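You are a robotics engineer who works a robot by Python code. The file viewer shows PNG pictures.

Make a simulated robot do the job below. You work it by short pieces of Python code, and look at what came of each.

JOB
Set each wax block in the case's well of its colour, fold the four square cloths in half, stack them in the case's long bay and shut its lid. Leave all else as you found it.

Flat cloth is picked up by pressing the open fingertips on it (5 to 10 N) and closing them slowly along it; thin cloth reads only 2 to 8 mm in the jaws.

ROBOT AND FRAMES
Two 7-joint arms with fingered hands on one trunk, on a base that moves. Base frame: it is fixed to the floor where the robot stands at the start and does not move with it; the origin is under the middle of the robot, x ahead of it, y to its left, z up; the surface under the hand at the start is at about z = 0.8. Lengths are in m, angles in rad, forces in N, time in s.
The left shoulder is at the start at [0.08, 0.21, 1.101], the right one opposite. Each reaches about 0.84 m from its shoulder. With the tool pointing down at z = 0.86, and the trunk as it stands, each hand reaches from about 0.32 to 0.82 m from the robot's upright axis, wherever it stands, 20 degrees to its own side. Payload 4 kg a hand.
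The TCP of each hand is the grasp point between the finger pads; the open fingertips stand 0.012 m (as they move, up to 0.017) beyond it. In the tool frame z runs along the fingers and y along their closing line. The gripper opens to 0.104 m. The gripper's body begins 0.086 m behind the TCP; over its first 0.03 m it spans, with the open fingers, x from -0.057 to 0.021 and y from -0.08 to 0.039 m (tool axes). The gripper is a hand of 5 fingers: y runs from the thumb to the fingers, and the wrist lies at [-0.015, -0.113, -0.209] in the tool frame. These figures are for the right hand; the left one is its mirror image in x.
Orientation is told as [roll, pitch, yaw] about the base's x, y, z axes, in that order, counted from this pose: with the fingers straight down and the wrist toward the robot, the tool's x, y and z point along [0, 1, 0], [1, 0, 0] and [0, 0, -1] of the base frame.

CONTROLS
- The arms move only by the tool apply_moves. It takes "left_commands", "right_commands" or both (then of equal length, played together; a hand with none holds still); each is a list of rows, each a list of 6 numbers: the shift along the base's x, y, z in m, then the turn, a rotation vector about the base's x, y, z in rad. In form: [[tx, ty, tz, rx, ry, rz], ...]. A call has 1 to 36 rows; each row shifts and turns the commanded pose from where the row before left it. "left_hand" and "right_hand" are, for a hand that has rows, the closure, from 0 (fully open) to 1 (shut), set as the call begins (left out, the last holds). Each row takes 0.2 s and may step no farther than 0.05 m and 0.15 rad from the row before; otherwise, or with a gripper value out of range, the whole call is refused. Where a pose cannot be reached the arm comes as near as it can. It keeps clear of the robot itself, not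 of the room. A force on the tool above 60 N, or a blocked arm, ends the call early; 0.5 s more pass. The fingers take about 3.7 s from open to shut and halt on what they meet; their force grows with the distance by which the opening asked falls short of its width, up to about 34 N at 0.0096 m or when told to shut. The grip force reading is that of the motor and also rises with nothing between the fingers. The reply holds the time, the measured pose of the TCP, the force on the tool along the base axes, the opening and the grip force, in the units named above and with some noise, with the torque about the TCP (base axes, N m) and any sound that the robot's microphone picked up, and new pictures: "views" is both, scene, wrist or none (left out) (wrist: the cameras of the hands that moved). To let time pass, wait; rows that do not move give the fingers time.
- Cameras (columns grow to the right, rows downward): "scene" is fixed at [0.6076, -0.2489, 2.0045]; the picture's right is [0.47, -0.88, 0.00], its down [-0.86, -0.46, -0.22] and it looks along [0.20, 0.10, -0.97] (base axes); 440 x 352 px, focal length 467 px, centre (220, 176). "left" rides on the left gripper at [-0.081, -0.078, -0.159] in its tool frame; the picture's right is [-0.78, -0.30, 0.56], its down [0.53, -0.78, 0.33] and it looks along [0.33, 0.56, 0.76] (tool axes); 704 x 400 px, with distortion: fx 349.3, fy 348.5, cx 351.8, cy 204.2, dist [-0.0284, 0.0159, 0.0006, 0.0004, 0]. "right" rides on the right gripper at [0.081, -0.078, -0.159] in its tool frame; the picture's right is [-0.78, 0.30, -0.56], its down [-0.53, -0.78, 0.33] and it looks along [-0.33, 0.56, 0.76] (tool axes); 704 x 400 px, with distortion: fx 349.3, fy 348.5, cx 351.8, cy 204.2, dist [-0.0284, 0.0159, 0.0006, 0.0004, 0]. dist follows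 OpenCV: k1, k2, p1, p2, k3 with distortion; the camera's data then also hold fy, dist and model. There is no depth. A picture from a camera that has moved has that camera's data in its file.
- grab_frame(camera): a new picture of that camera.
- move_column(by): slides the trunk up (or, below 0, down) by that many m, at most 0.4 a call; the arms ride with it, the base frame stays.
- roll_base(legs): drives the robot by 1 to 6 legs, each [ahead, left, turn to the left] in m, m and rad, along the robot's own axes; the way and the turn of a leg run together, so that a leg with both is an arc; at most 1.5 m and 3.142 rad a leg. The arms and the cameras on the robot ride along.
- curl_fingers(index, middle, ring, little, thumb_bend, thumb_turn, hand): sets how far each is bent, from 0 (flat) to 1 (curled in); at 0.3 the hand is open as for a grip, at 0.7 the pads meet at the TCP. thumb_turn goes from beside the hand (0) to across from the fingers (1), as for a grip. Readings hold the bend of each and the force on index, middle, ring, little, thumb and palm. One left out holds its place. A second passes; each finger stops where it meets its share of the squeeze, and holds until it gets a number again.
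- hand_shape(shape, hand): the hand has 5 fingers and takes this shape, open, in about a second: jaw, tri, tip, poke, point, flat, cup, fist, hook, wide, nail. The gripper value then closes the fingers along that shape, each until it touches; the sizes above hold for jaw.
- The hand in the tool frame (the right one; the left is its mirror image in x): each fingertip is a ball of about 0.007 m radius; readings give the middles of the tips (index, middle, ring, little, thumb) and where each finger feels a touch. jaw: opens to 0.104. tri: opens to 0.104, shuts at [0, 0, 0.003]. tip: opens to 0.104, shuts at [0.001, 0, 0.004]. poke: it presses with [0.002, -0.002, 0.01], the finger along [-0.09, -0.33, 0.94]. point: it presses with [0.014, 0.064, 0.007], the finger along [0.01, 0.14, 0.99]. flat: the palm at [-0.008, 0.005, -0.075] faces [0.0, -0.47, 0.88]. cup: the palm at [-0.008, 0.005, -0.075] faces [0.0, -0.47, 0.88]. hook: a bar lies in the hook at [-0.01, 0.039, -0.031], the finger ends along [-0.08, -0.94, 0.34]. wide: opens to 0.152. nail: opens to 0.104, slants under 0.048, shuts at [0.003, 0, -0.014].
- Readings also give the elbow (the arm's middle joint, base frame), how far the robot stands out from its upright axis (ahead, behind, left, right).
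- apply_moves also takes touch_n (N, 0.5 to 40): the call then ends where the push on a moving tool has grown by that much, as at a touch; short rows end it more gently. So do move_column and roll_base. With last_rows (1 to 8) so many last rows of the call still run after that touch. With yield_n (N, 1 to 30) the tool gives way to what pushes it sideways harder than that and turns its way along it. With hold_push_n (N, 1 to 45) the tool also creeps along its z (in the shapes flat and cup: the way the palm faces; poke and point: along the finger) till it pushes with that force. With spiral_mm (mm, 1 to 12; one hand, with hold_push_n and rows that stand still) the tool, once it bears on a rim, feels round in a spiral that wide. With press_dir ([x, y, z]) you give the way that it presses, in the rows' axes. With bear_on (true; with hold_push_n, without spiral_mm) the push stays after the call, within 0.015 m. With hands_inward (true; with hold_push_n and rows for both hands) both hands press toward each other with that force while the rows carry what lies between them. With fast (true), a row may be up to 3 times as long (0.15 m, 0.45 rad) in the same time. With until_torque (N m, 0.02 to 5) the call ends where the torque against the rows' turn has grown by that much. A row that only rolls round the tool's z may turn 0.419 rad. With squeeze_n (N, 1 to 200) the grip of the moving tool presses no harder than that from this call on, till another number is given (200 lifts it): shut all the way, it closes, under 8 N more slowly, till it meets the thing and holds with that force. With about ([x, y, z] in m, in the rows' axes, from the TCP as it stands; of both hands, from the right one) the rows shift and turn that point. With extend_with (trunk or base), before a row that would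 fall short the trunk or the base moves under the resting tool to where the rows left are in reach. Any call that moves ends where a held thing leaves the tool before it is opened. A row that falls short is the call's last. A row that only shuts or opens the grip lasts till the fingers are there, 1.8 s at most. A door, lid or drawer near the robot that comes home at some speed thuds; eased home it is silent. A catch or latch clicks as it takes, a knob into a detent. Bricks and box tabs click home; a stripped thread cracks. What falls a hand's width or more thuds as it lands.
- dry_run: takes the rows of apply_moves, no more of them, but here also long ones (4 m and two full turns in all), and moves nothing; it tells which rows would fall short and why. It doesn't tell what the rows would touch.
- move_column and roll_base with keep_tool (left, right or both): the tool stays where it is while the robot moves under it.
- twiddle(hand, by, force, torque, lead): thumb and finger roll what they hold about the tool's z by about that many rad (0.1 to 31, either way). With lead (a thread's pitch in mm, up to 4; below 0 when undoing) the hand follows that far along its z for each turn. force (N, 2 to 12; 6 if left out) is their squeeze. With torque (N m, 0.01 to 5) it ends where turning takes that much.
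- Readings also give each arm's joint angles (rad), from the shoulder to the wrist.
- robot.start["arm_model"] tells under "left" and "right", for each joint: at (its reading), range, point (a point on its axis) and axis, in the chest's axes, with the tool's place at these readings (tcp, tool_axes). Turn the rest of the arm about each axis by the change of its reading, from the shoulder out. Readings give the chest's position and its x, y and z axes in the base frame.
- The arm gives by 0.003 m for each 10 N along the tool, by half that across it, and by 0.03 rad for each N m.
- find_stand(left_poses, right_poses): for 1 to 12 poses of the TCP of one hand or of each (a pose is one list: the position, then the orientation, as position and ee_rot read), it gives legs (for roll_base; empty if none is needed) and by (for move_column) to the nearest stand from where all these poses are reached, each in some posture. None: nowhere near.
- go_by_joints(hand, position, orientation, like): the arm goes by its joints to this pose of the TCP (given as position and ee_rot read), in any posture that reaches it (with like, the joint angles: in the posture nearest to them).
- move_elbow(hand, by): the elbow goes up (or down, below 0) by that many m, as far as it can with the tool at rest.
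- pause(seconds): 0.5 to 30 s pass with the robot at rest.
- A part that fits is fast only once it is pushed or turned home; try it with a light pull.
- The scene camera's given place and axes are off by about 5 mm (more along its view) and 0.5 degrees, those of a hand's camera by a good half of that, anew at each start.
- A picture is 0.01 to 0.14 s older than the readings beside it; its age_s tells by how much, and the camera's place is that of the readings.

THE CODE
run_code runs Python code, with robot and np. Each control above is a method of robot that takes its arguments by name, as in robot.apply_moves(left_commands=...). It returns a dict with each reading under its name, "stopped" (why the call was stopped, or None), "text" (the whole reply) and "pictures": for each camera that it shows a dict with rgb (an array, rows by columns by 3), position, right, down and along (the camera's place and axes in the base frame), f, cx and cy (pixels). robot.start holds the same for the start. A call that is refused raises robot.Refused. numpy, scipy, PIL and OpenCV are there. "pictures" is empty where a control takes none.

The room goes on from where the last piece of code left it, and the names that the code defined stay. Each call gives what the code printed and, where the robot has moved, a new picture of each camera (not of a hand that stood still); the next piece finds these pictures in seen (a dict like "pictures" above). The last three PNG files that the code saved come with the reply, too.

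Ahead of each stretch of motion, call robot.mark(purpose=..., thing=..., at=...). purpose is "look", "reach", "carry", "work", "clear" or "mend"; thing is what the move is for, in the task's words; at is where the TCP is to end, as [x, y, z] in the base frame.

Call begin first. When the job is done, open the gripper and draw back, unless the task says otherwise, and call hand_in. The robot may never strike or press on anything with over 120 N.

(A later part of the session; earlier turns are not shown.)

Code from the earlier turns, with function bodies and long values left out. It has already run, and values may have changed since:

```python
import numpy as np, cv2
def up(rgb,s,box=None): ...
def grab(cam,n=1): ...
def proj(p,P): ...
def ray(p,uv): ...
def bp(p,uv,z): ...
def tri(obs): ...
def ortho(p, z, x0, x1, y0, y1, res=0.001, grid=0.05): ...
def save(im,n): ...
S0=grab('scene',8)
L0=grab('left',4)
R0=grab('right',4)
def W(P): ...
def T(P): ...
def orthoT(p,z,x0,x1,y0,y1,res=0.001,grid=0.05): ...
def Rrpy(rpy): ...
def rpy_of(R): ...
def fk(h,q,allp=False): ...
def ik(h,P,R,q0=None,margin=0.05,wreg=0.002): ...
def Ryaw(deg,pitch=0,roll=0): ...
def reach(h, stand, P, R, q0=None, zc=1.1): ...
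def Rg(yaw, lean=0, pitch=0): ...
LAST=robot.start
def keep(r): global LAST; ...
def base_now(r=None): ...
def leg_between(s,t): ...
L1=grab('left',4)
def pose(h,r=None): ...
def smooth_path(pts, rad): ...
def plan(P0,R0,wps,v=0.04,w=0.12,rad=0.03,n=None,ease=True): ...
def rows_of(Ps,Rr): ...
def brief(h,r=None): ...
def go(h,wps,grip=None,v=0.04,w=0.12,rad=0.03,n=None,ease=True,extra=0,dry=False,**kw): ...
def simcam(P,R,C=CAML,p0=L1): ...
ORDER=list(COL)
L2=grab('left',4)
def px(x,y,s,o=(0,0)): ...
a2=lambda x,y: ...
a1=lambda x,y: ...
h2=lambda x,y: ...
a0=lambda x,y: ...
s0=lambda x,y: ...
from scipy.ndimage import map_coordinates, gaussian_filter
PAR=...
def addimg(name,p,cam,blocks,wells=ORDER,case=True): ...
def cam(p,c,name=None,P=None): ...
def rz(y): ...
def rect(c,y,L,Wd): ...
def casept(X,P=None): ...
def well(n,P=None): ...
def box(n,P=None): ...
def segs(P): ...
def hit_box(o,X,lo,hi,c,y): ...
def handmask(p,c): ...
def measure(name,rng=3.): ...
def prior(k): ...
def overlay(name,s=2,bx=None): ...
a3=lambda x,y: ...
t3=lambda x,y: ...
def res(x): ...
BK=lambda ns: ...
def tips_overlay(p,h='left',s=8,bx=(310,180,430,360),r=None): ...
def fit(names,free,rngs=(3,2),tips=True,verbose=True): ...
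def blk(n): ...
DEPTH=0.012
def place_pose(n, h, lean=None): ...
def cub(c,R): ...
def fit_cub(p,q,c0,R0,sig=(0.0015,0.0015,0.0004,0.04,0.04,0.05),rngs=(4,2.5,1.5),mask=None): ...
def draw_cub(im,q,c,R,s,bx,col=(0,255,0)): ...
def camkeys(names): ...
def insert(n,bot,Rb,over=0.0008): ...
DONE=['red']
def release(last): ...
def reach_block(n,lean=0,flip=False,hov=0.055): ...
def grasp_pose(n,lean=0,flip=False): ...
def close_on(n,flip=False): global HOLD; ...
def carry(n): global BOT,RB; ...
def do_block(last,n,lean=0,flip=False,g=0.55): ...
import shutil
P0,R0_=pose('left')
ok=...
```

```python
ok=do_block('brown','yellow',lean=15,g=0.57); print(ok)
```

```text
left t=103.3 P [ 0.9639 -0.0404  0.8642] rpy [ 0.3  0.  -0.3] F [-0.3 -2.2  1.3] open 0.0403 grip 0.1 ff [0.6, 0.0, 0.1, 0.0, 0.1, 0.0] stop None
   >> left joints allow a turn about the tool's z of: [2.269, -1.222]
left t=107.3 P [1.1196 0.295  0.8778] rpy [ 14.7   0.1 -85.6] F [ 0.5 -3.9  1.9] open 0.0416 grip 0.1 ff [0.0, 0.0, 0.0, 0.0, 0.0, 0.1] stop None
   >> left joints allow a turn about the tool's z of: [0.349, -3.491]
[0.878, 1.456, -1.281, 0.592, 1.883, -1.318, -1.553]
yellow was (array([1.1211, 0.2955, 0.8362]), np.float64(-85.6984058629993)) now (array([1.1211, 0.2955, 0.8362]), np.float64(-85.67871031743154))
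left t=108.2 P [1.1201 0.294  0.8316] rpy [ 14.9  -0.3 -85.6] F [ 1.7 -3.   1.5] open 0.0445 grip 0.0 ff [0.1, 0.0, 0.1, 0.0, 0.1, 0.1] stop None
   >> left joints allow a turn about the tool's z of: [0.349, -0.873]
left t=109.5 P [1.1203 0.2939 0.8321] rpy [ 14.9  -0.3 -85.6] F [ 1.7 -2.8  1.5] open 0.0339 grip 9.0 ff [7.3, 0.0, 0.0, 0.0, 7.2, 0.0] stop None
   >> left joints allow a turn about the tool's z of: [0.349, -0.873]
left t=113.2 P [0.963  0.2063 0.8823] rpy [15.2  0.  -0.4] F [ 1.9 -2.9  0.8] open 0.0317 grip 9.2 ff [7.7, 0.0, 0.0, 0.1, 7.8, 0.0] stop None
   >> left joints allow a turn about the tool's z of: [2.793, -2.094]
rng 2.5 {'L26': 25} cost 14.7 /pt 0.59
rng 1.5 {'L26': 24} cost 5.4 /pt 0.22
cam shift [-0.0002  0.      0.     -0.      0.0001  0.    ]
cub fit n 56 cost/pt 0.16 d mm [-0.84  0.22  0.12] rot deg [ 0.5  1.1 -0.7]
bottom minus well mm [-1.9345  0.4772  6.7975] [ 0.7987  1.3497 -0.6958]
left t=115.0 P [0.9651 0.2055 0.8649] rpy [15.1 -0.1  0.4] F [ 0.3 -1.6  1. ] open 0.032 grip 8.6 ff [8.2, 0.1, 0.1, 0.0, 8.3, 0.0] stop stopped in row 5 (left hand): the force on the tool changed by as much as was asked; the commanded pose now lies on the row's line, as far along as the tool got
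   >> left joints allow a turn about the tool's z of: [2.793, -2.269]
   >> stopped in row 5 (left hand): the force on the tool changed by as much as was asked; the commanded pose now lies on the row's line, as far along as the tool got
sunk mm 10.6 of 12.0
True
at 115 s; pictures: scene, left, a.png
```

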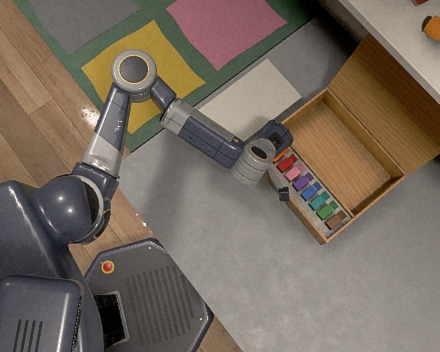

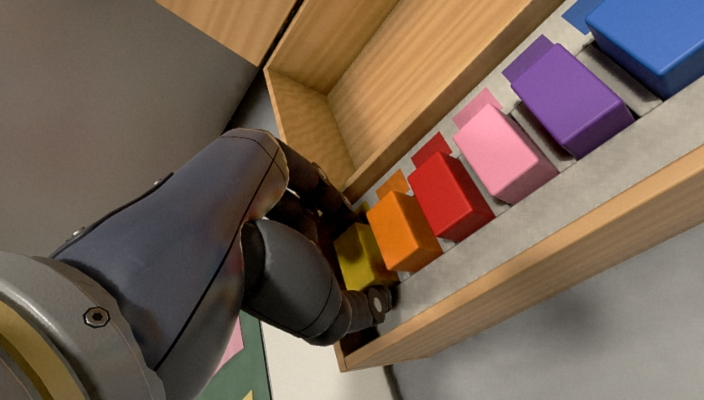

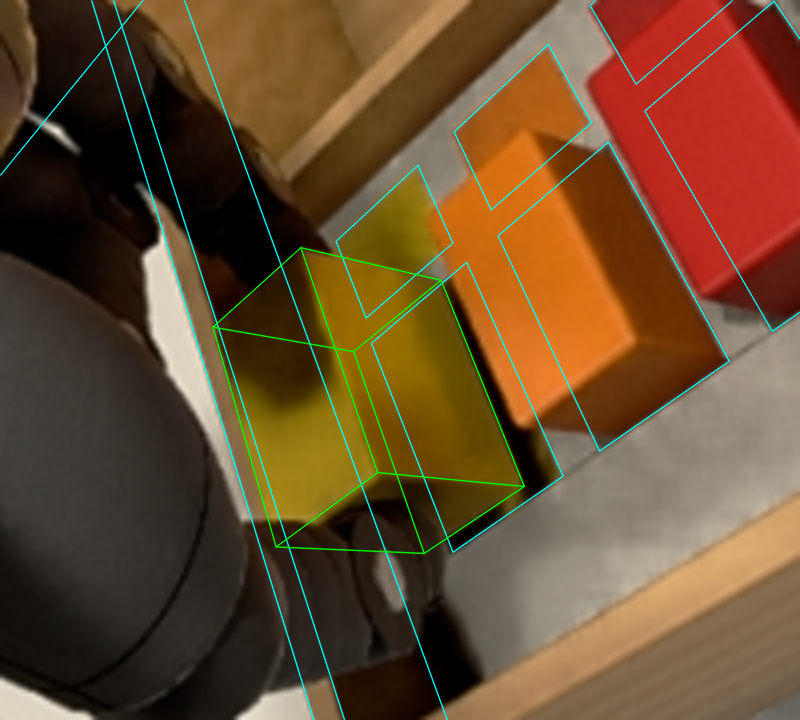

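```python
cs=cam(S0,'scene'); bs=base_now(); print(bs)
def to_robot(X,s=None):
    s=bs if s is None else s; return (np.array(X)-[s[0],s[1],0])@rz(np.radians(s[2]))
for z in (0.2,0.3,0.4):
    print(z,[np.round(to_robot(bp(cs,t3(*u),z))[:2],3) for u in [(253,828),(298,755),(457,712),(500,750),(612,897),(641,942),(590,1056),(356,873),(386,1022)]])
cl0=cam(L0,'left','L0')
print('leg',bp(cl0,h2(995,566),0),bp(cl0,h2(978,566),0),bp(cam(R0,'right'),h2(81,354),0),bp(cam(R0,'right'),h2(102,350),0))
for n,us in {'yellow':[(394,402),(617,248),(462,59),(243,205)],'pink':[(654,213),(862,67),(498,26)],'grey':[(208,164),(428,25)]}.items():
    print(n,[np.round(bp(cs,t3(*u),0.80)[:2],3) for u in us])
print('white',[np.round(bp(cl0,h2(*u),0.80)[:2],3) for u in [(577,98),(555,232),(473,153)]],'pink',[np.round(bp(cl0,h2(*u),0.80)[:2],3) for u in [(600,80),(581,217),(731,153),(739,6)]])
c2=cam(L2,'left','L2'); c1=cam(L1,'left','L1')
print('divider top near edge',tri([(c2,a2(672,12)),(c1,a1(790,438))]),'far edge',tri([(c2,a2(655,10)),(c1,a1(778,430))]),'floor BR',tri([(c2,a2(222,130)),(c1,a1(497,232))]))
print('lid TL',tri([(c2,h2(125,61))]+[(cs,t3(1108,102))]))
for u in [(456,146),(349,260),(298,335),(366,271)]:
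    d=ray(c1,h2(*u)); print(u,[np.round(bp(c1,h2(*u),z),3) for z in (1.12,1.14,1.16)])
print([np.round(bp(c2,h2(125,61),z),3) for z in (1.13,1.135,1.14)])
print('shelf',[np.round(bp(c1,h2(95,0),z),3) for z in (1.3,1.35,1.38,1.4)],ray(c1,h2(95,0)),ray(c1,h2(0,175)),c1['position'])
```

```text
[  0.361    0.1362 -23.1804]
0.2 [array([-0.179,  0.177]), array([-0.104,  0.251]), array([0.105, 0.249]), array([0.147, 0.187]), array([ 0.237, -0.027]), array([ 0.257, -0.089]), array([ 0.161, -0.201]), array([-0.065,  0.088]), array([-0.069, -0.095])]
0.3 [array([-0.151,  0.168]), array([-0.081,  0.238]), array([0.117, 0.236]), array([0.156, 0.177]), array([ 0.241, -0.026]), array([ 0.261, -0.084]), array([ 0.17, -0.19]), array([-0.044,  0.083]), array([-0.048, -0.09 ])]
0.4 [array([-0.124,  0.158]), array([-0.057,  0.224]), array([0.129, 0.222]), array([0.166, 0.167]), array([ 0.246, -0.024]), array([ 0.264, -0.079]), array([ 0.179, -0.179]), array([-0.023,  0.078]), array([-0.027, -0.085])]
leg [0.6334 0.3994 0.    ] [0.6354 0.4293 0.    ] [0.6296 0.4071 0.    ] [0.654  0.4007 0.    ]
yellow [array([0.712, 0.48 ]), array([0.963, 0.471]), array([0.97 , 0.718]), array([0.718, 0.726])]
pink [array([1.012, 0.476]), array([1.263, 0.469]), array([1.018, 0.725])]
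grey [array([0.716, 0.782]), array([0.966, 0.769])]
white [array([1.262, 0.766]), array([1.011, 0.774]), array([1.274, 1.018])] pink [array([1.273, 0.719]), array([1.017, 0.724]), array([1.012, 0.477]), array([1.262, 0.469])]
divider top near edge (array([ 1.0076, -0.0635,  0.8637]), [array([0.2, 0.1]), array([-0.1, -0.1])]) far edge (array([ 1.0116, -0.0632,  0.8643]), [array([0.2, 0. ]), array([-0.1, -0.1])]) floor BR (array([ 1.1708, -0.057 ,  0.8107]), [array([-0.6, -0.2]), array([0.4, 0.2])])
lid TL (array([1.2073, 0.2221, 1.1377]), [array([ 6.3, -5.8]), array([-2.4, -2.9])])
(456, 146) [array([ 1.296, -0.07 ,  1.12 ]), array([ 1.249, -0.07 ,  1.14 ]), array([ 1.202, -0.071,  1.16 ])]
(349, 260) [array([1.344, 0.062, 1.12 ]), array([1.293, 0.05 , 1.14 ]), array([1.242, 0.039, 1.16 ])]
(298, 335) [array([1.346, 0.142, 1.12 ]), array([1.295, 0.124, 1.14 ]), array([1.243, 0.105, 1.16 ])]
(366, 271) [array([1.304, 0.054, 1.12 ]), array([1.257, 0.044, 1.14 ]), array([1.209, 0.033, 1.16 ])]
[array([1.308, 0.235, 1.13 ]), array([1.254, 0.232, 1.135]), array([1.2  , 0.229, 1.14 ])]
shelf [array([1.853, 0.043, 1.3  ]), array([ 0.914, -0.056,  1.35 ]), array([ 0.35 , -0.115,  1.38 ]), array([-0.026, -0.155,  1.4  ])] [ 0.9931  0.1047 -0.0528] [ 0.9529  0.2979 -0.0567] [ 0.7312 -0.0752  1.3597]
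at 115 s; pictures: none, as the robot has not moved
```

```python
def plan2(wl,wr,v=0.04,w=0.12,rad=0.03,n=None,ease=True):
    PL,RL=pose('left'); PR,RR=pose('right')
    if n is None: n=max(len(plan(PL,RL,wl,v,w,rad,None,ease)[0]),len(plan(PR,RR,wr,v,w,rad,None,ease)[0]))-1
    return rows_of(*plan(PL,RL,wl,v,w,rad,n,ease)),rows_of(*plan(PR,RR,wr,v,w,rad,n,ease))
def pair(c,half,lean=0,yaw=0,pitch=0,head=0):
    Rh=rz(np.radians(head)); c=np.array(c,float)
    return (c+Rh@[0,half,0],Rh@Rg(-yaw,-lean,pitch)),(c+Rh@[0,-half,0],Rh@Rg(yaw,lean,pitch))
bs=base_now(); c=np.array([bs[0],bs[1],0.95])+rz(np.radians(bs[2]))@[0.55,0,0]
for half,lean,yaw in [(0.075,0,0),(0.075,12,0),(0.075,16,0),(0.075,20,0),(0.08,12,0),(0.085,10,0),(0.085,14,0),(0.075,10,10),(0.075,0,25),(0.095,0,10),(0.11,0,0)]:
    l,r_=pair(c,half,lean,yaw,0,bs[2]); a,b=plan2([l],[r_])
    t=robot.dry_run(left_commands=a,right_commands=b)['text']; print(half,lean,yaw,[x[:260] for x in t.split('\n') if 'fingertips' not in x])
```

```text
0.075 0 0 ['every row is in reach']
0.075 12 0 ['every row is in reach']
0.075 16 0 ['every row is in reach']
0.075 20 0 ['every row is in reach']
0.08 12 0 ['every row is in reach']
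0.085 10 0 ['every row is in reach']
0.085 14 0 ['every row is in reach']
0.075 10 10 ['every row is in reach']
0.075 0 25 ['every row is in reach']
0.095 0 10 ['every row is in reach']
0.11 0 0 ['every row is in reach']
at 115 s; pictures: scene
```

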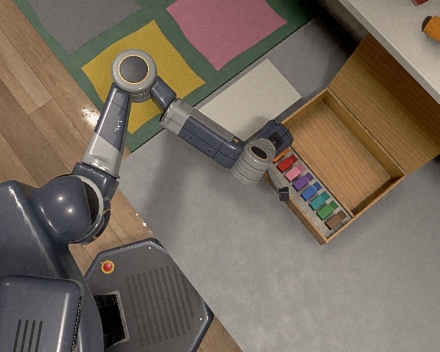

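```python
DONE.append('yellow'); release('yellow')
P0,R0_=pose('left')
r=go('left',[(np.r_[P0[:2],0.915],None),([0.92,0.23,1.0],Rg(-15,-8))],rad=0.04,extra=1)
p=grab('left',3); LB=p; q=cam(p,'left')
im=up(p['rgb'],3,(330,0,704,330)).copy()
for n in ORDER:
    c0=well(n)+[0,0,PAR['bH']/2-DEPTH]
    U=(proj(q,rect(c0+[0,0,PAR['bH']/2],PAR['cy'],PAR['bL'],PAR['bW']))-[330,0]+.5)*3-.5
    cv2.polylines(im,[(U*16).astype(np.int32)],True,(255,255,255),1,cv2.LINE_AA,4)
save(im,'a.png')
```

```text
left t=116.1 P [0.965  0.2055 0.8648] rpy [15.1 -0.1  0.4] F [ 0.3 -1.6  2.2] open 0.0397 grip 0.1 ff [0.3, 0.1, 0.1, 0.0, 0.3, 0.1] stop None
   >> left joints allow a turn about the tool's z of: [2.793, -2.269]
left t=117.9 P [0.9206 0.2308 0.9997] rpy [ -8.   -0.2 -14.9] F [ 1.3 -0.7 -0.1] open 0.041 grip 0.0 ff [0.1, 0.0, 0.0, 0.0, 0.0, 0.1] stop None
   >> left joints allow a turn about the tool's z of: [2.269, -0.349]
at 118 s; pictures: scene, left, a.png
```

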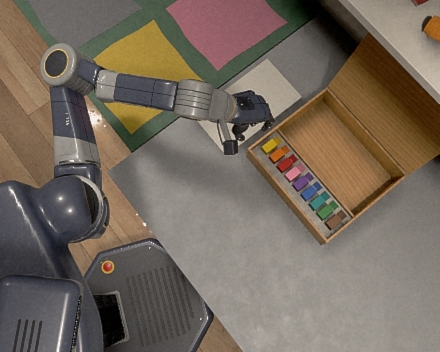

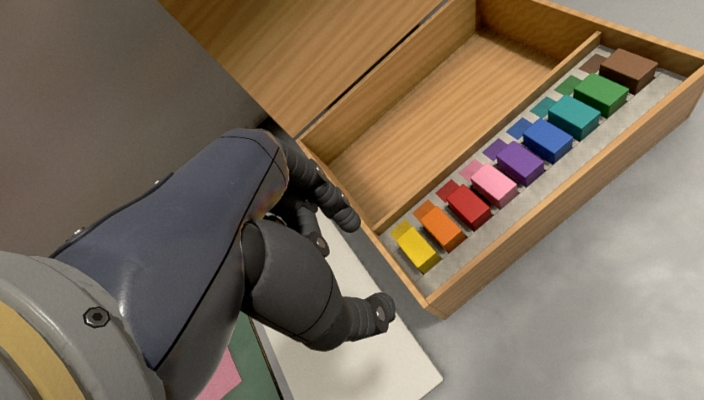

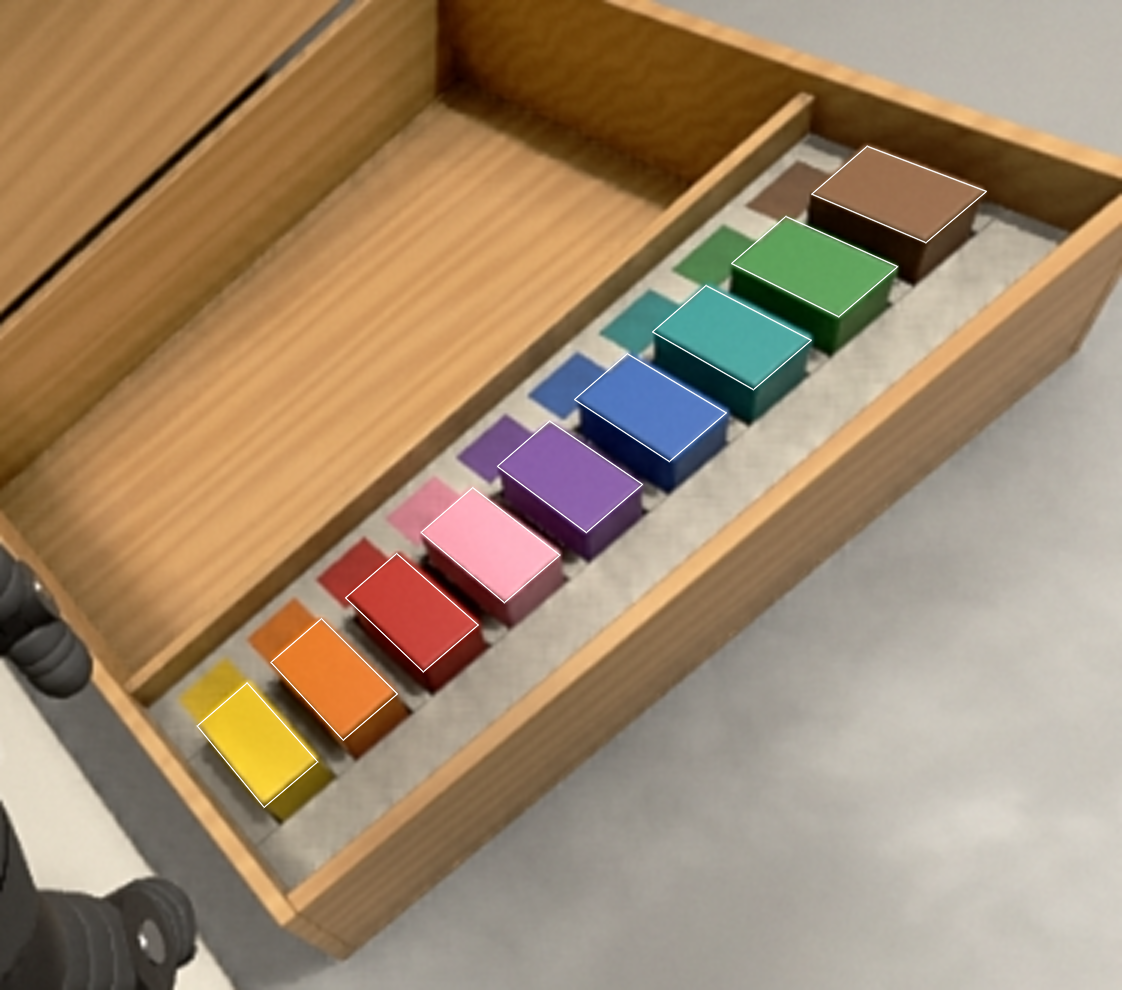

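```python
BASEP=np.array([[0.27,0.09],[0.115,0.255],[-0.115,0.255],[-0.27,0.09],[-0.27,-0.09],[-0.115,-0.255],[0.115,-0.255],[0.27,-0.09]],np.float32)
LEGS=[(a,l) for a in np.arange(0.628,1.3,0.02) for l in (0.395,0.432)]
def clearance(route,s=None):
    s=base_now() if s is None else np.array(s,float); best=9
    for t in route:
        lg=np.array(leg_between(s,t)); p=s.copy()
        for i in range(50):
            p[:2]+=rz(np.radians(p[2])+lg[2]/100)[:2,:2]@lg[:2]/50; p[2]+=np.degrees(lg[2])/50
            poly=(BASEP@rz(np.radians(p[2]))[:2,:2].T+p[:2]).astype(np.float32)
            best=min(best,min(-cv2.pointPolygonTest(poly,(float(a),float(l)),True) for a,l in LEGS))
        s=np.array(t,float)
    return best
def drive(route,**kw):
    s=base_now(); legs=[]
    print('clearance %.3f'%clearance(route)); assert clearance(route)>0.022
    for t in route: legs.append(leg_between(s,t)); s=t
    r=keep(robot.roll_base(legs=legs,**kw)); print('t',r['time'],'base',base_now(),r['stopped']); return r
for rt in [[(0.29,0.595,0)],[(0.27,0.595,0)],[(0.25,0.595,0)],[(0.29,0.3,0),(0.29,0.595,0)]]: print(rt,clearance(rt))
for stand,pts in [((0.27,0.595,0),[(0.96,0.6,0.81,0),(0.84,0.6,0.9,15),(0.73,0.6,0.82,25)]),((0.52,0.70,0),[(1.26,0.597,0.81,0),(1.14,0.597,0.9,15),(1.03,0.597,0.82,25)]),((0.52,0.895,0),[(1.26,0.895,0.81,0)])]:
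    for a,l,z,pi in pts:
        for h,(P,R) in zip(['left','right'],pair([a,l,z],0.095,10,0,-pi)):
            q,ep,er=reach(h,stand,P,R); print(stand,(a,l,z,pi),h,np.round(q,2),round(ep,3),round(er,3),np.round(fk(h,q,True)[2][[3,5]],2).tolist())
print(Rg(0,0,-25)[:,2])
```

```text
[(0.29, 0.595, 0)] -0.0025175325464903593
[(0.27, 0.595, 0)] 0.005180504913365675
[(0.25, 0.595, 0)] 0.014251758225353591
[(0.29, 0.3, 0), (0.29, 0.595, 0)] 0.06267690167697566
(0.27, 0.595, 0) (0.96, 0.6, 0.81, 0) left [ 0.35  1.2  -1.22  0.98  0.83 -1.01  0.67] 0.0 0.0 [[0.33, 0.32, -0.12], [0.58, 0.15, -0.09]]
(0.27, 0.595, 0) (0.96, 0.6, 0.81, 0) right [ 0.34  1.23 -1.29  0.98  0.87 -0.98  0.71] 0.0 0.0 [[0.34, -0.32, -0.1], [0.58, -0.14, -0.09]]
(0.27, 0.595, 0) (0.84, 0.6, 0.9, 15) left [ 0.7   1.2  -1.4   1.82  0.51 -1.24  1.17] 0.0 0.0 [[0.28, 0.4, -0.11], [0.41, 0.14, -0.03]]
(0.27, 0.595, 0) (0.84, 0.6, 0.9, 15) right [ 0.65  1.11 -1.32  1.81  0.46 -1.29  1.1 ] 0.0 0.0 [[0.28, -0.39, -0.14], [0.41, -0.13, -0.03]]
(0.27, 0.595, 0) (0.73, 0.6, 0.82, 25) left [ 0.83  1.25 -2.1   2.15 -0.13 -1.31  1.89] 0.0 0.001 [[0.26, 0.43, -0.09], [0.27, 0.14, -0.14]]
(0.27, 0.595, 0) (0.73, 0.6, 0.82, 25) right [ 1.06  0.77 -1.95  2.14 -0.26 -1.23  1.36] 0.0 0.001 [[0.17, -0.4, -0.21], [0.27, -0.13, -0.14]]
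(0.52, 0.7, 0) (1.26, 0.597, 0.81, 0) left [-0.12  1.33 -1.15  0.39  0.89 -0.87  0.61] 0.0 0.0 [[0.37, 0.2, -0.08], [0.63, 0.04, -0.09]]
(0.52, 0.7, 0) (1.26, 0.597, 0.81, 0) right [ 0.37  1.29 -1.21  0.63  1.13 -0.88  0.27] 0.0 0.0 [[0.34, -0.33, -0.09], [0.63, -0.25, -0.09]]
(0.52, 0.7, 0) (1.14, 0.597, 0.9, 15) left [ 0.29  1.28 -1.36  1.47  0.48 -1.24  1.28] 0.0 0.0 [[0.35, 0.31, -0.09], [0.46, 0.04, -0.03]]
(0.52, 0.7, 0) (1.14, 0.597, 0.9, 15) right [ 0.85  1.11 -1.24  1.63  0.67 -1.08  0.75] 0.0 0.0 [[0.24, -0.42, -0.14], [0.46, -0.24, -0.03]]
(0.52, 0.7, 0) (1.03, 0.597, 0.82, 25) left [ 0.37  1.17 -1.84  1.83  0.01 -1.41  1.84] 0.0 0.0 [[0.33, 0.33, -0.11], [0.32, 0.03, -0.14]]
(0.52, 0.7, 0) (1.03, 0.597, 0.82, 25) right [ 1.48  0.55 -1.71  2.03  0.16 -0.87  0.65] 0.0 0.001 [[0.07, -0.37, -0.25], [0.32, -0.24, -0.14]]
(0.52, 0.895, 0) (1.26, 0.895, 0.81, 0) left [ 0.16  1.27 -1.13  0.61  0.92 -0.91  0.49] 0.0 0.0 [[0.36, 0.27, -0.1], [0.63, 0.15, -0.09]]
(0.52, 0.895, 0) (1.26, 0.895, 0.81, 0) right [ 0.18  1.31 -1.25  0.62  1.03 -0.88  0.51] 0.0 0.0 [[0.36, -0.28, -0.08], [0.63, -0.15, -0.09]]
[ 0.4226  0.     -0.9063]
at 118 s; pictures: none, as the robot has not moved
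```

```python
print([ (np.round(ray(cl0,h2(*u)),2)) for u in [(250,360),(120,310),(0,250),(340,330)]],cl0['position'])
robot.mark(purpose='reach',thing='yellow cloth',at=W([0.96,0.69,0.81]).tolist())
r=drive([(0.28,0.28,0),(0.27,0.595,0)])
r=keep(robot.hand_shape(shape='tip',hand='right')); brief('left'); brief('right'); print(r['stands out'],r['left_elbow'])
LC=grab('left',3); RC=grab('right',3); save(up(LC['rgb'],2),'a.png')
```

```text
[array([ 0.35,  0.88, -0.31]), array([ 0.37,  0.91, -0.18]), array([ 0.39,  0.92, -0.08]), array([ 0.41,  0.83, -0.38])] [0.408  0.1184 1.3595]
clearance 0.079
t 121.7 base [0.2636 0.5938 1.2276] None
left t=122.6 P [0.7354 0.9065 0.9999] rpy [-8.1 -0.2  9.3] F [ 3.  -1.5  0.2] open 0.041 grip 0.1 ff [0.0, 0.0, 0.0, 0.1, 0.0, 0.0] stop None
right t=122.6 P [0.727  0.222  1.1316] rpy [0.1 0.1 1.3] F [-0.1  0.2  0.5] open 0.1034 grip 0.0 ff [0.1, 0.1, 0.0, 0.0, 0.1, 0.0] stop None
[0.53, 0.27, 0.57, 0.56] [0.782, 0.864, 1.113]
at 123 s; pictures: scene, right, left, a.png
```

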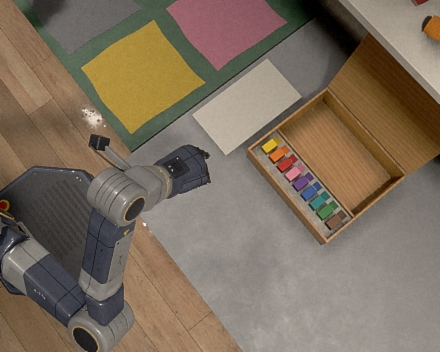

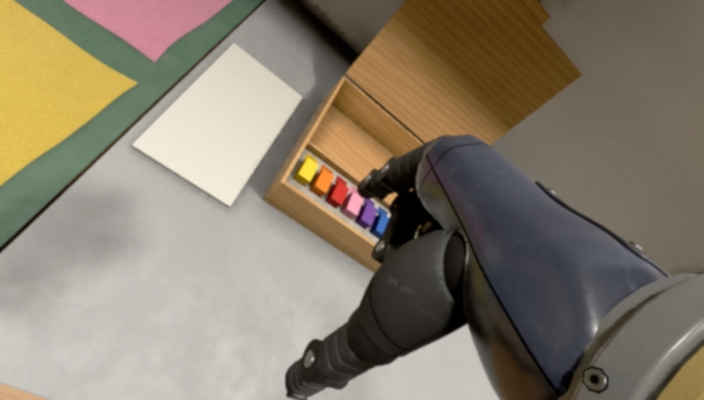

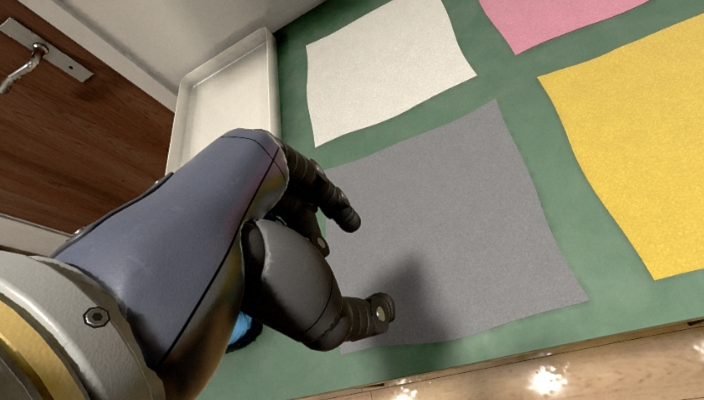

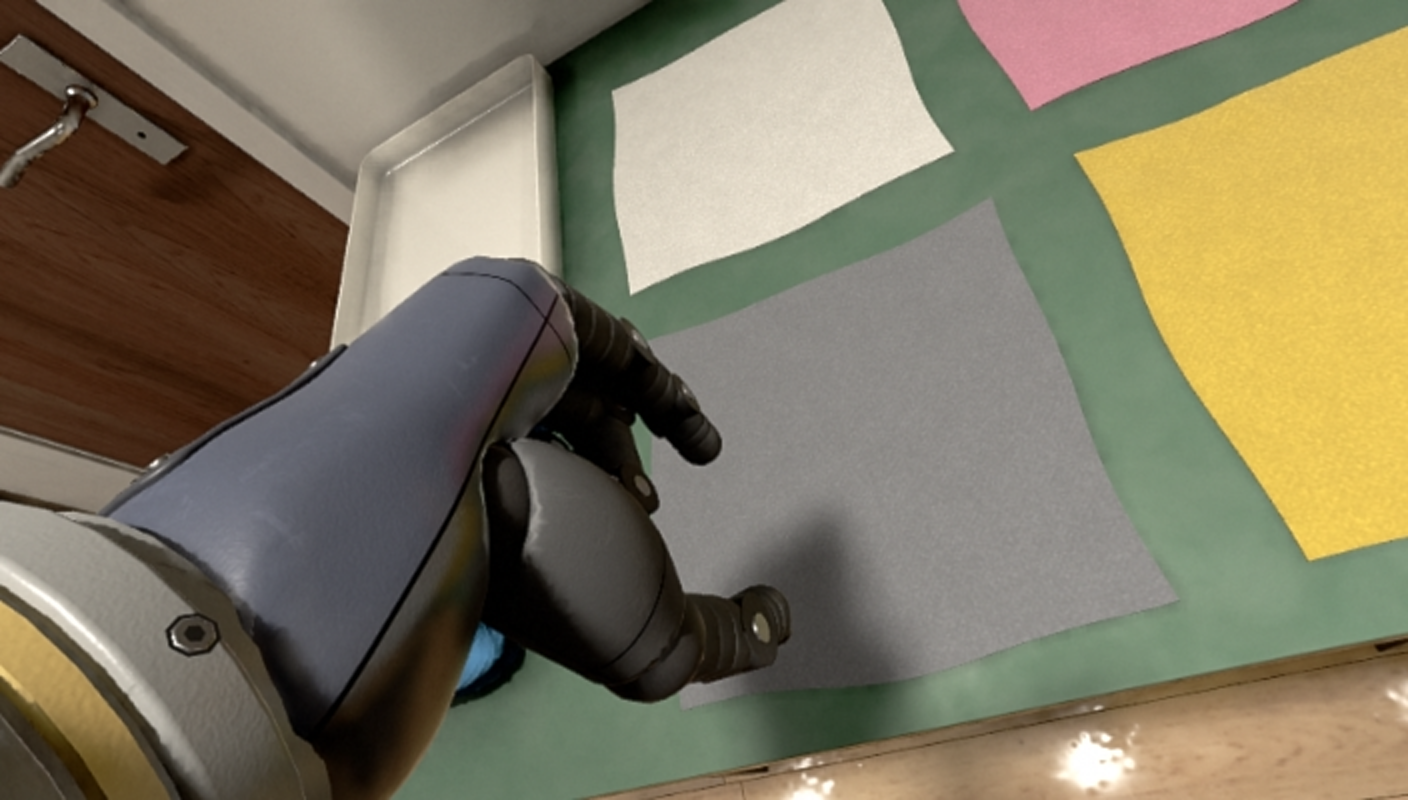

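```python
cC=cam(LC,'left'); cR=cam(RC,'right')
print(tri([(cC,h2(1074,154)),(cs,t3(462,59))]),tri([(cC,h2(1308,561)),(cs,t3(243,205))]),tri([(cC,h2(1179,602)),(cs,t3(208,164))]),tri([(cC,h2(1032,111)),(cs,t3(498,26))]))
print('white',[np.round(bp(cC,h2(*u),0.80)[:2],3) for u in [(955,151),(631,294),(612,91)]],'grey',[np.round(bp(cC,h2(*u),0.80)[:2],3) for u in [(993,197),(1179,602),(681,708)]])
print('lid TR',tri([(cR,(580,73)),(c1,h2(456,146))]),'tab',tri([(cR,(550,16)),(c1,h2(349,260))]))
print('R check',bp(cR,(138,83),0.80),bp(cR,(155,61),0.80),bp(cR,(230,206),0.8068))
def orthoC(q,z,x0,x1,y0,y1,res=0.001,grid=0.05): return ortho(q,z,x0,x1,y0,y1,res,grid)
save(orthoC(cC,0.80,0.6,1.42,0.4,1.45,0.0009),'a.png')
```

```text
(array([0.9701, 0.7192, 0.7989]), [array([0.1, 0.1]), array([ 0. , -0.1])]) (array([0.7175, 0.7279, 0.797 ]), [array([-0.2, -0.3]), array([-0.1,  0.1])]) (array([0.7144, 0.7803, 0.8016]), [array([-1.1, -1.7]), array([-0.4,  0.4])]) (array([1.0185, 0.7257, 0.7978]), [array([-0.3, -0.2]), array([-0. ,  0.2])])
white [array([1.012, 0.777]), array([1.02 , 1.026]), array([1.271, 1.018])] grey [array([0.964, 0.77 ]), array([0.713, 0.78 ]), array([0.72 , 1.029])]
lid TR (array([ 1.2735, -0.0703,  1.1293]), [array([ 0.1, -0.2]), array([0.2, 0.1])]) tab (array([1.2747, 0.0461, 1.1469]), [array([ 0.2, -0.2]), array([0.2, 0.1])])
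R check [0.964  0.4709 0.8   ] [1.0137 0.4781 0.8   ] [0.8735 0.2704 0.8068]
at 123 s; pictures: a.png
```

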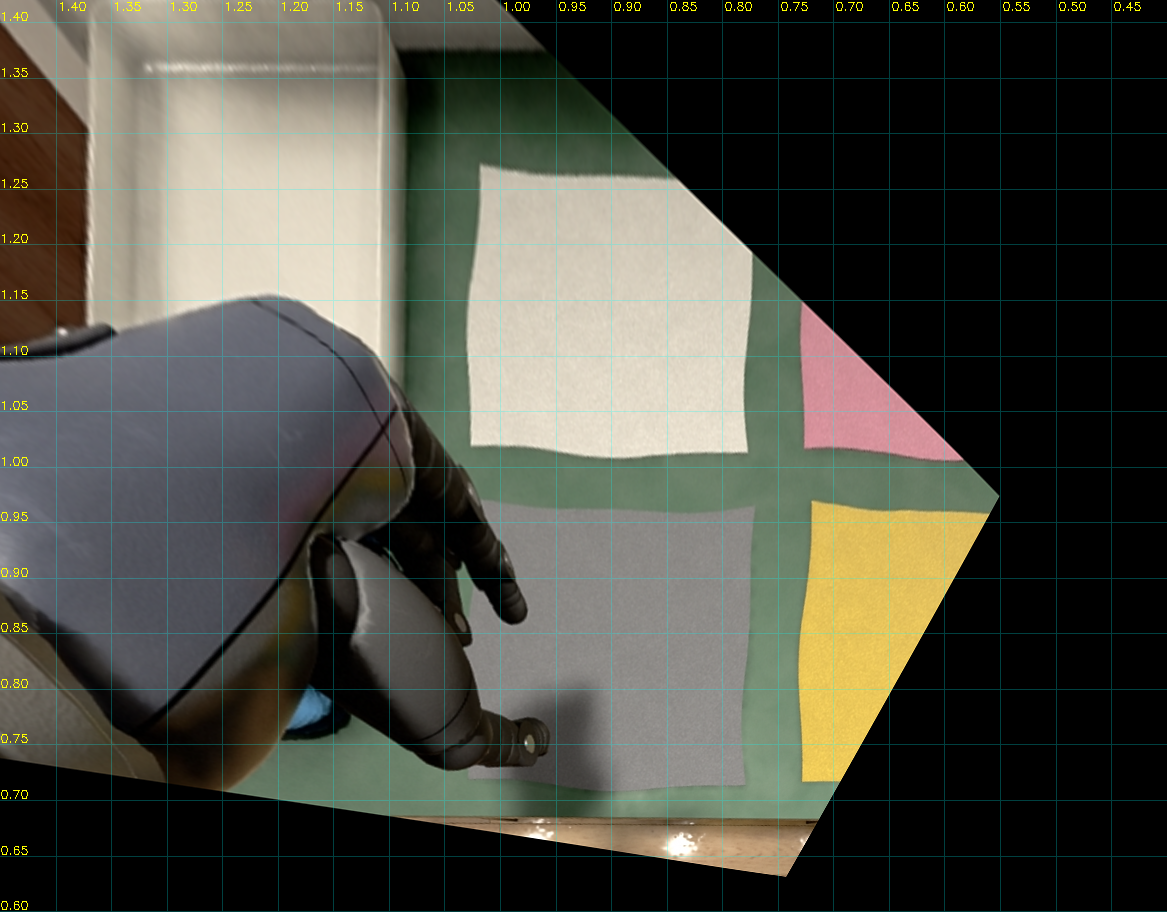

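```python
print('feet',bp(cC,h2(748,769),0),bp(cC,h2(1390,646),0),bp(cC,h2(770,768),0),bp(cC,h2(1375,648),0))
LEGS+=[(a,l) for a in np.arange(0.70,1.35,0.02) for l in (0.455,0.495,1.25,1.30)]
def outline(q,z,c,box,tol=0.055,res=0.001):
    x0,x1,y0,y1=box; im=ortho(q,z,x0,x1,y0,y1,res,0); f=gaussian_filter(im.astype(float),(1.2,1.2,0))+1; ch=f/f.sum(2,keepdims=True)
    i,j=int((x1-c[0])/res),int((y1-c[1])/res); ref=np.median(ch[i-8:i+8,j-8:j+8].reshape(-1,3),0)
    m=((np.linalg.norm(ch-ref,axis=2)<tol)&(f.sum(2)>0.45*f[i,j].sum())).astype(np.uint8); m=cv2.morphologyEx(m,cv2.MORPH_OPEN,np.ones((5,5),np.uint8))
    n,lab=cv2.connectedComponents(m); m=lab==lab[i,j]
    def span(l):
        k=np.where(m[:,int(round((y1-l)/res))])[0]; return (x1-k.max()*res,x1-k.min()*res) if len(k) else (np.nan,np.nan)
    def lspan(a):
        k=np.where(m[int(round((x1-a)/res))])[0]; return (y1-k.max()*res,y1-k.min()*res) if len(k) else (np.nan,np.nan)
    return span,lspan,m
sp,lsp,m=outline(cs,0.799,(0.84,0.6),(0.69,1.0,0.44,0.76),0.13)
print([ (l,np.round(sp(l),3).tolist()) for l in (0.49,0.53,0.57,0.6,0.63,0.67,0.71)],[np.round(lsp(a),3).tolist() for a in (0.73,0.78,0.84,0.9,0.95)])
sp,lsp,m=outline(cC,0.799,(0.86,0.86),(0.69,1.0,0.74,1.06),0.04)
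print([ (l,np.round(sp(l),3).tolist()) for l in (0.79,0.83,0.87,0.9,0.93,0.97)],[np.round(lsp(a),3).tolist() for a in (0.73,0.78,0.84,0.9,0.95)])
sp,lsp,m=outline(cC,0.799,(1.14,0.9),(0.99,1.3,0.74,1.06),0.04)
print([ (l,np.round(sp(l),3).tolist()) for l in (0.79,0.83,0.87,0.9,0.93,0.97,1.01)],[np.round(lsp(a),3).tolist() for a in (1.03,1.08,1.14,1.2,1.25)])
sp,lsp,m=outline(cl0,0.799,(1.14,0.6),(0.99,1.3,0.44,0.76),0.07)
print([ (l,np.round(sp(l),3).tolist()) for l in (0.49,0.53,0.57,0.6,0.63,0.67,0.71)],[np.round(lsp(a),3).tolist() for a in (1.03,1.08,1.14,1.2,1.25)])
```

```text
feet [0.7311 1.3339 0.    ] [0.719 0.464 0.   ] [0.7261 1.2959 0.    ] [0.72   0.4787 0.    ]
[(0.49, [0.71, 0.963]), (0.53, [0.71, 0.96]), (0.57, [0.706, 0.961]), (0.6, [0.705, 0.963]), (0.63, [0.707, 0.963]), (0.67, [0.714, 0.964]), (0.71, [0.716, 0.97])] [[0.479, 0.731], [0.481, 0.732], [0.475, 0.733], [0.473, 0.725], [0.47, 0.723]]
[(0.79, [0.712, 0.965]), (0.83, [0.712, 0.96]), (0.87, [0.706, 0.962]), (0.9, [0.706, 0.964]), (0.93, [0.713, 0.964]), (0.97, [0.719, 0.966])] [[0.78, 1.029], [0.782, 1.011], [0.776, 1.029], [0.774, 0.987], [0.771, 1.012]]
[(0.79, [1.012, 1.211]), (0.83, [1.011, 1.25]), (0.87, [1.009, 1.264]), (0.9, [1.007, 1.265]), (0.93, [1.01, 1.265]), (0.97, [1.016, 1.267]), (1.01, [1.018, 1.274])] [[0.777, 1.029], [0.78, 1.03], [0.773, 1.032], [0.779, 1.024], [0.83, 1.021]]
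[(0.49, [1.01, 1.265]), (0.53, [1.011, 1.261]), (0.57, [1.007, 1.263]), (0.6, [1.005, 1.264]), (0.63, [1.008, 1.265]), (0.67, [1.014, 1.266]), (0.71, [1.017, 1.272])] [[0.478, 0.729], [0.479, 0.732], [0.474, 0.733], [0.472, 0.725], [0.47, 0.721]]
at 123 s; pictures: none, as the robot has not moved
```

```python
def go2(wl,wr,grip=None,v=0.04,w=0.12,rad=0.03,n=None,ease=True,extra=0,dry=False,**kw):
    a,b=plan2(wl,wr,v,w,rad,n,ease); a+=[[0.]*6]*extra; b+=[[0.]*6]*extra
    if dry:
        t=robot.dry_run(left_commands=a,right_commands=b)['text']; print(len(a),[x[:400] for x in t.split('\n') if 'fingertips' not in x]); return t
    if grip is not None: kw.update(left_hand=float(grip),right_hand=float(grip))
    r=keep(robot.apply_moves(left_commands=a,right_commands=b,**kw)); brief2(); return r
def brief2(r=None):
    r=r or LAST
    for h in('left','right'):
        P,R=pose(h,r); print(h,'t=%.1f'%r['time'],'P',P,'rpy',np.round(np.degrees(rpy_of(R)),1),'F',np.round(T(r[h+'_ft_force']),1),'open',r[h+'_opening'],'grip',r[h+'_grip_force'],'ff',r[h+'_finger forces'])
    known=('left_','right_','time','trunk travel','robot x','stands out','chest ','left joints','right joints')
    for ln in r['text'].split('\n'):
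        if ln.strip() and not ln.startswith(known): print('   >>',ln)
MID={'yellow':(0.839,0.835,0.603),'grey':(0.8425,0.836,0.903),'white':(1.1415,1.136,0.902),'pink':(1.140,1.136,0.602)}
HALF=0.07; LEAN=15
def pinch_pose(n,z):
    aL,aR,l=MID[n]; return (np.array([aL,l+HALF,z]),Rg(0,-LEAN)),(np.array([aR,l-HALF,z]),Rg(0,LEAN))
l1,r1=pinch_pose('yellow',0.87); l2,r2=pinch_pose('yellow',0.818)
t=go2([l1,l2],[r1,l2 and r2],dry=True)
if 'every row is in reach' in t:
    robot.mark(purpose='reach',thing='yellow cloth',at=W(pinch_pose('yellow',0.81)[0][0]).tolist())
    r=go2([l1,l2],[r1,r2],grip=0.567,extra=1); print(r['left_fingertips'],r['right_fingertips'],r['left_joint angles'],r['right_joint angles'])
```

```text
13 ['every row is in reach']
left t=126.5 P [0.8384 0.6733 0.8176] rpy [-15.    0.1   0.1] F [ 1.2 -1.6  0.8] open 0.0442 grip 0.0 ff [0.1, 0.0, 0.1, 0.1, 0.0, 0.1]
right t=126.5 P [0.8338 0.5336 0.818 ] rpy [14.9  0.  -0.2] F [1.9 0.9 2.3] open 0.0448 grip 0.1 ff [0.0, 0.0, 0.1, 0.0, 0.0, 0.0]
[[-0.001, 0.0288, 0.0036], [0.0095, -0.0038, -0.0485], [0.0253, -0.0068, -0.0554], [0.036, -0.0077, -0.0615], [0.0, -0.0303, 0.0032]] [[0.0003, 0.0301, 0.004], [-0.009, -0.0038, -0.0471], [-0.0247, -0.0072, -0.0545], [-0.0369, -0.0069, -0.0614], [0.0, -0.0295, 0.0028]] [0.628, 1.321, -1.616, 1.576, 0.867, -0.983, 1.176] [0.625, 1.134, -1.445, 1.616, 0.712, -1.15, 1.11]
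at 126 s; pictures: scene, right, left
```

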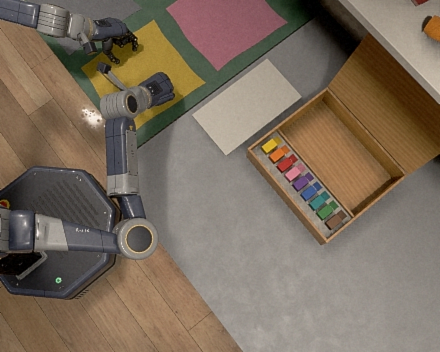

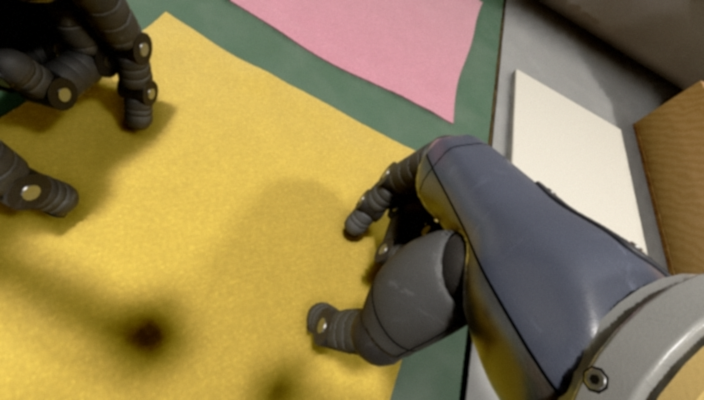

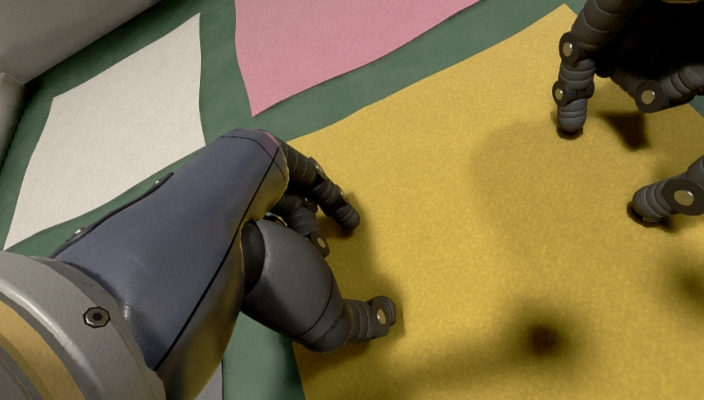

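```python
robot.mark(purpose='work',thing='yellow cloth',at=W(pinch_pose('yellow',0.81)[0][0]).tolist())
Z=[0.]*6
r=keep(robot.apply_moves(left_commands=[[0,0,-0.004,0,0,0]]+[Z]*4,right_commands=[[0,0,-0.004,0,0,0]]+[Z]*4,hold_push_n=7,press_dir=[0,0,-1])); brief2()
print(r['text'])
```

```text
left t=128.0 P [0.8381 0.6733 0.8124] rpy [-15.    0.3   0.1] F [ 0.2 -0.4  5.9] open 0.0454 grip 0.1 ff [0.1, 0.0, 0.1, 0.0, 1.1, 0.0]
right t=128.0 P [0.8338 0.5333 0.8117] rpy [14.9  0.  -0.2] F [1.7 0.3 5.4] open 0.0458 grip 0.0 ff [0.1, 0.0, 0.0, 0.0, 2.5, 0.1]
time: 128.0
left_position: [1.0345, 0.2923, 0.8124]
left_ee_rot: [-0.262, 0.005, -0.4]
left_ft_force: [0.0, -0.4, 5.9]
left_mean force: [0.38, -0.62, 6.97]
left_ft_torque: [0.54, 0.38, 0.02]
left_opening: 0.0454
left_grip_force: 0.1
left_shape: tip
left_bend: [0.53, 0.93, 0.95, 0.96, 0.53, 1.0]
left_finger forces: [0.1, 0.0, 0.1, 0.0, 1.1, 0.0]
left_fingertips: [[-0.001, 0.0288, 0.0036], [0.0095, -0.0038, -0.0485], [0.0253, -0.0068, -0.0554], [0.036, -0.0077, -0.0615], [0.0, -0.0303, 0.0032]]
left_touch: [-, -, -, -, [0.0068, -0.0324, 0.0106]]
left_joint angles: [0.627, 1.309, -1.621, 1.566, 0.862, -0.976, 1.171]
left_elbow: [0.904, 0.696, 1.022]
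right_position: [0.9759, 0.1651, 0.8117]
right_ee_rot: [0.26, 0.0, -0.405]
right_ft_force: [1.7, -0.4, 5.4]
right_mean force: [1.85, -0.03, 3.48]
right_ft_torque: [0.03, 0.52, 0.13]
right_opening: 0.0458
right_grip_force: 0.0
right_shape: tip
right_bend: [0.52, 0.93, 0.95, 0.96, 0.52, 1.0]
right_finger forces: [0.1, 0.0, 0.0, 0.0, 2.5, 0.1]
right_fingertips: [[0.0003, 0.0301, 0.004], [-0.009, -0.0038, -0.0471], [-0.0247, -0.0072, -0.0545], [-0.0369, -0.0069, -0.0614], [0.0, -0.0295, 0.0028]]
right_touch: [-, -, -, -, [-0.0055, -0.0326, 0.0112]]
right_joint angles: [0.627, 1.121, -1.452, 1.607, 0.7, -1.138, 1.107]
right_elbow: [0.598, -0.022, 0.966]
left joints allow a turn about the tool's z of: [2.269, -2.443]
right joints allow a turn about the tool's z of: [2.618, -2.618]
trunk travel left (down, up): [-0.475, 0.365]
robot x, y, heading: [0.4748, 0.4436, -0.38]
stands out: [0.63, 0.27, 0.46, 0.46]
chest position: [0.4773, 0.4403, 1.0987]
chest axes: [[0.9284, -0.3715, -0.0021], [0.3715, 0.9284, -0.0001], [0.002, -0.0007, 1.0]]
at 128 s; pictures: scene, right, left
```

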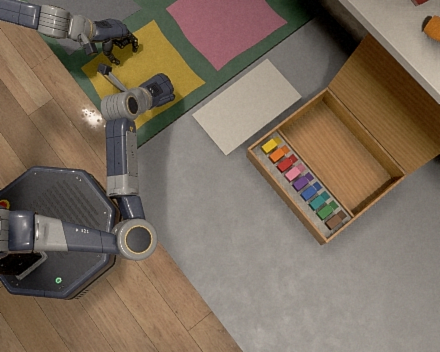

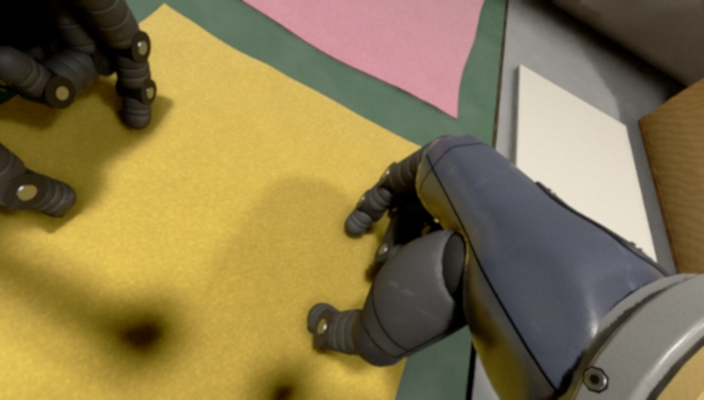

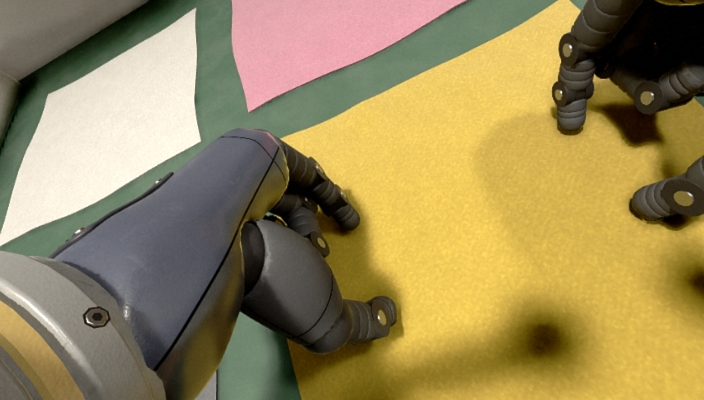

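```python
row=[0,0,-0.001]+W([0,0.012,0]).tolist()
r=keep(robot.apply_moves(left_commands=[row]+[Z]*4,right_commands=[row]+[Z]*4,hold_push_n=10,press_dir=[0,0,-1])); brief2()
print(r['left_mean force'],r['right_mean force'],r.get('left_touch'),r.get('right_touch'))
```

```text
left t=129.5 P [0.838  0.6734 0.8123] rpy [-15.1   0.3  -0.1] F [-1.   1.  11.8] open 0.0448 grip 0.1 ff [4.8, 0.1, 0.0, 0.1, 2.5, 0.0]
right t=129.5 P [0.8337 0.5326 0.8114] rpy [14.8  0.5  0.2] F [ 2.2 -1.   9.5] open 0.0467 grip 0.1 ff [0.5, 0.0, 0.1, 0.0, 2.0, 0.0]
[-0.11, 0.86, 10.08] [1.41, -1.49, 9.39] [[0.0046, 0.0308, 0.0113], None, None, None, [0.0065, -0.0322, 0.0115]] [[-0.005, 0.0319, 0.0108], None, None, None, [-0.0055, -0.0323, 0.0114]]
at 130 s; pictures: scene
```

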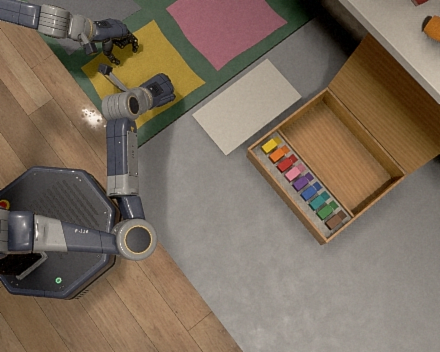

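```python
r=keep(robot.apply_moves(left_commands=[Z]*9,right_commands=[Z]*9,left_hand=1.0,right_hand=1.0,hold_push_n=10,press_dir=[0,0,-1],squeeze_n=15)); brief2()
print(r['left_mean force'],r['right_mean force'],r.get('left_touch'),r.get('right_touch'))
def snap(tag=None,s=1):
    global PL_,PR_,PS_
    PL_=grab('left',2); PR_=grab('right',2); PS_=grab('scene',2)
    save(up(PL_['rgb'],2),'a.png'); save(up(PR_['rgb'],2),'b.png')
snap()
```

```text
left t=135.1 P [0.8365 0.6725 0.8116] rpy [-15.    0.9  -0.2] F [-3.4 -0.1 10.3] open 0.0 grip 15.2 ff [0.0, 0.0, 0.0, 0.1, 4.2, 0.0]
right t=135.1 P [0.8335 0.5333 0.8107] rpy [15.   0.1  0.2] F [ 1.4 -0.6 10.3] open 0.0074 grip 14.7 ff [0.0, 0.0, 0.0, 0.1, 0.1, 0.0]
[-3.31, 1.14, 10.26] [1.13, -0.88, 9.84] [None, None, None, None, [0.0063, -0.021, 0.0111]] None
at 135 s; pictures: scene, right, left, a.png, b.png
```

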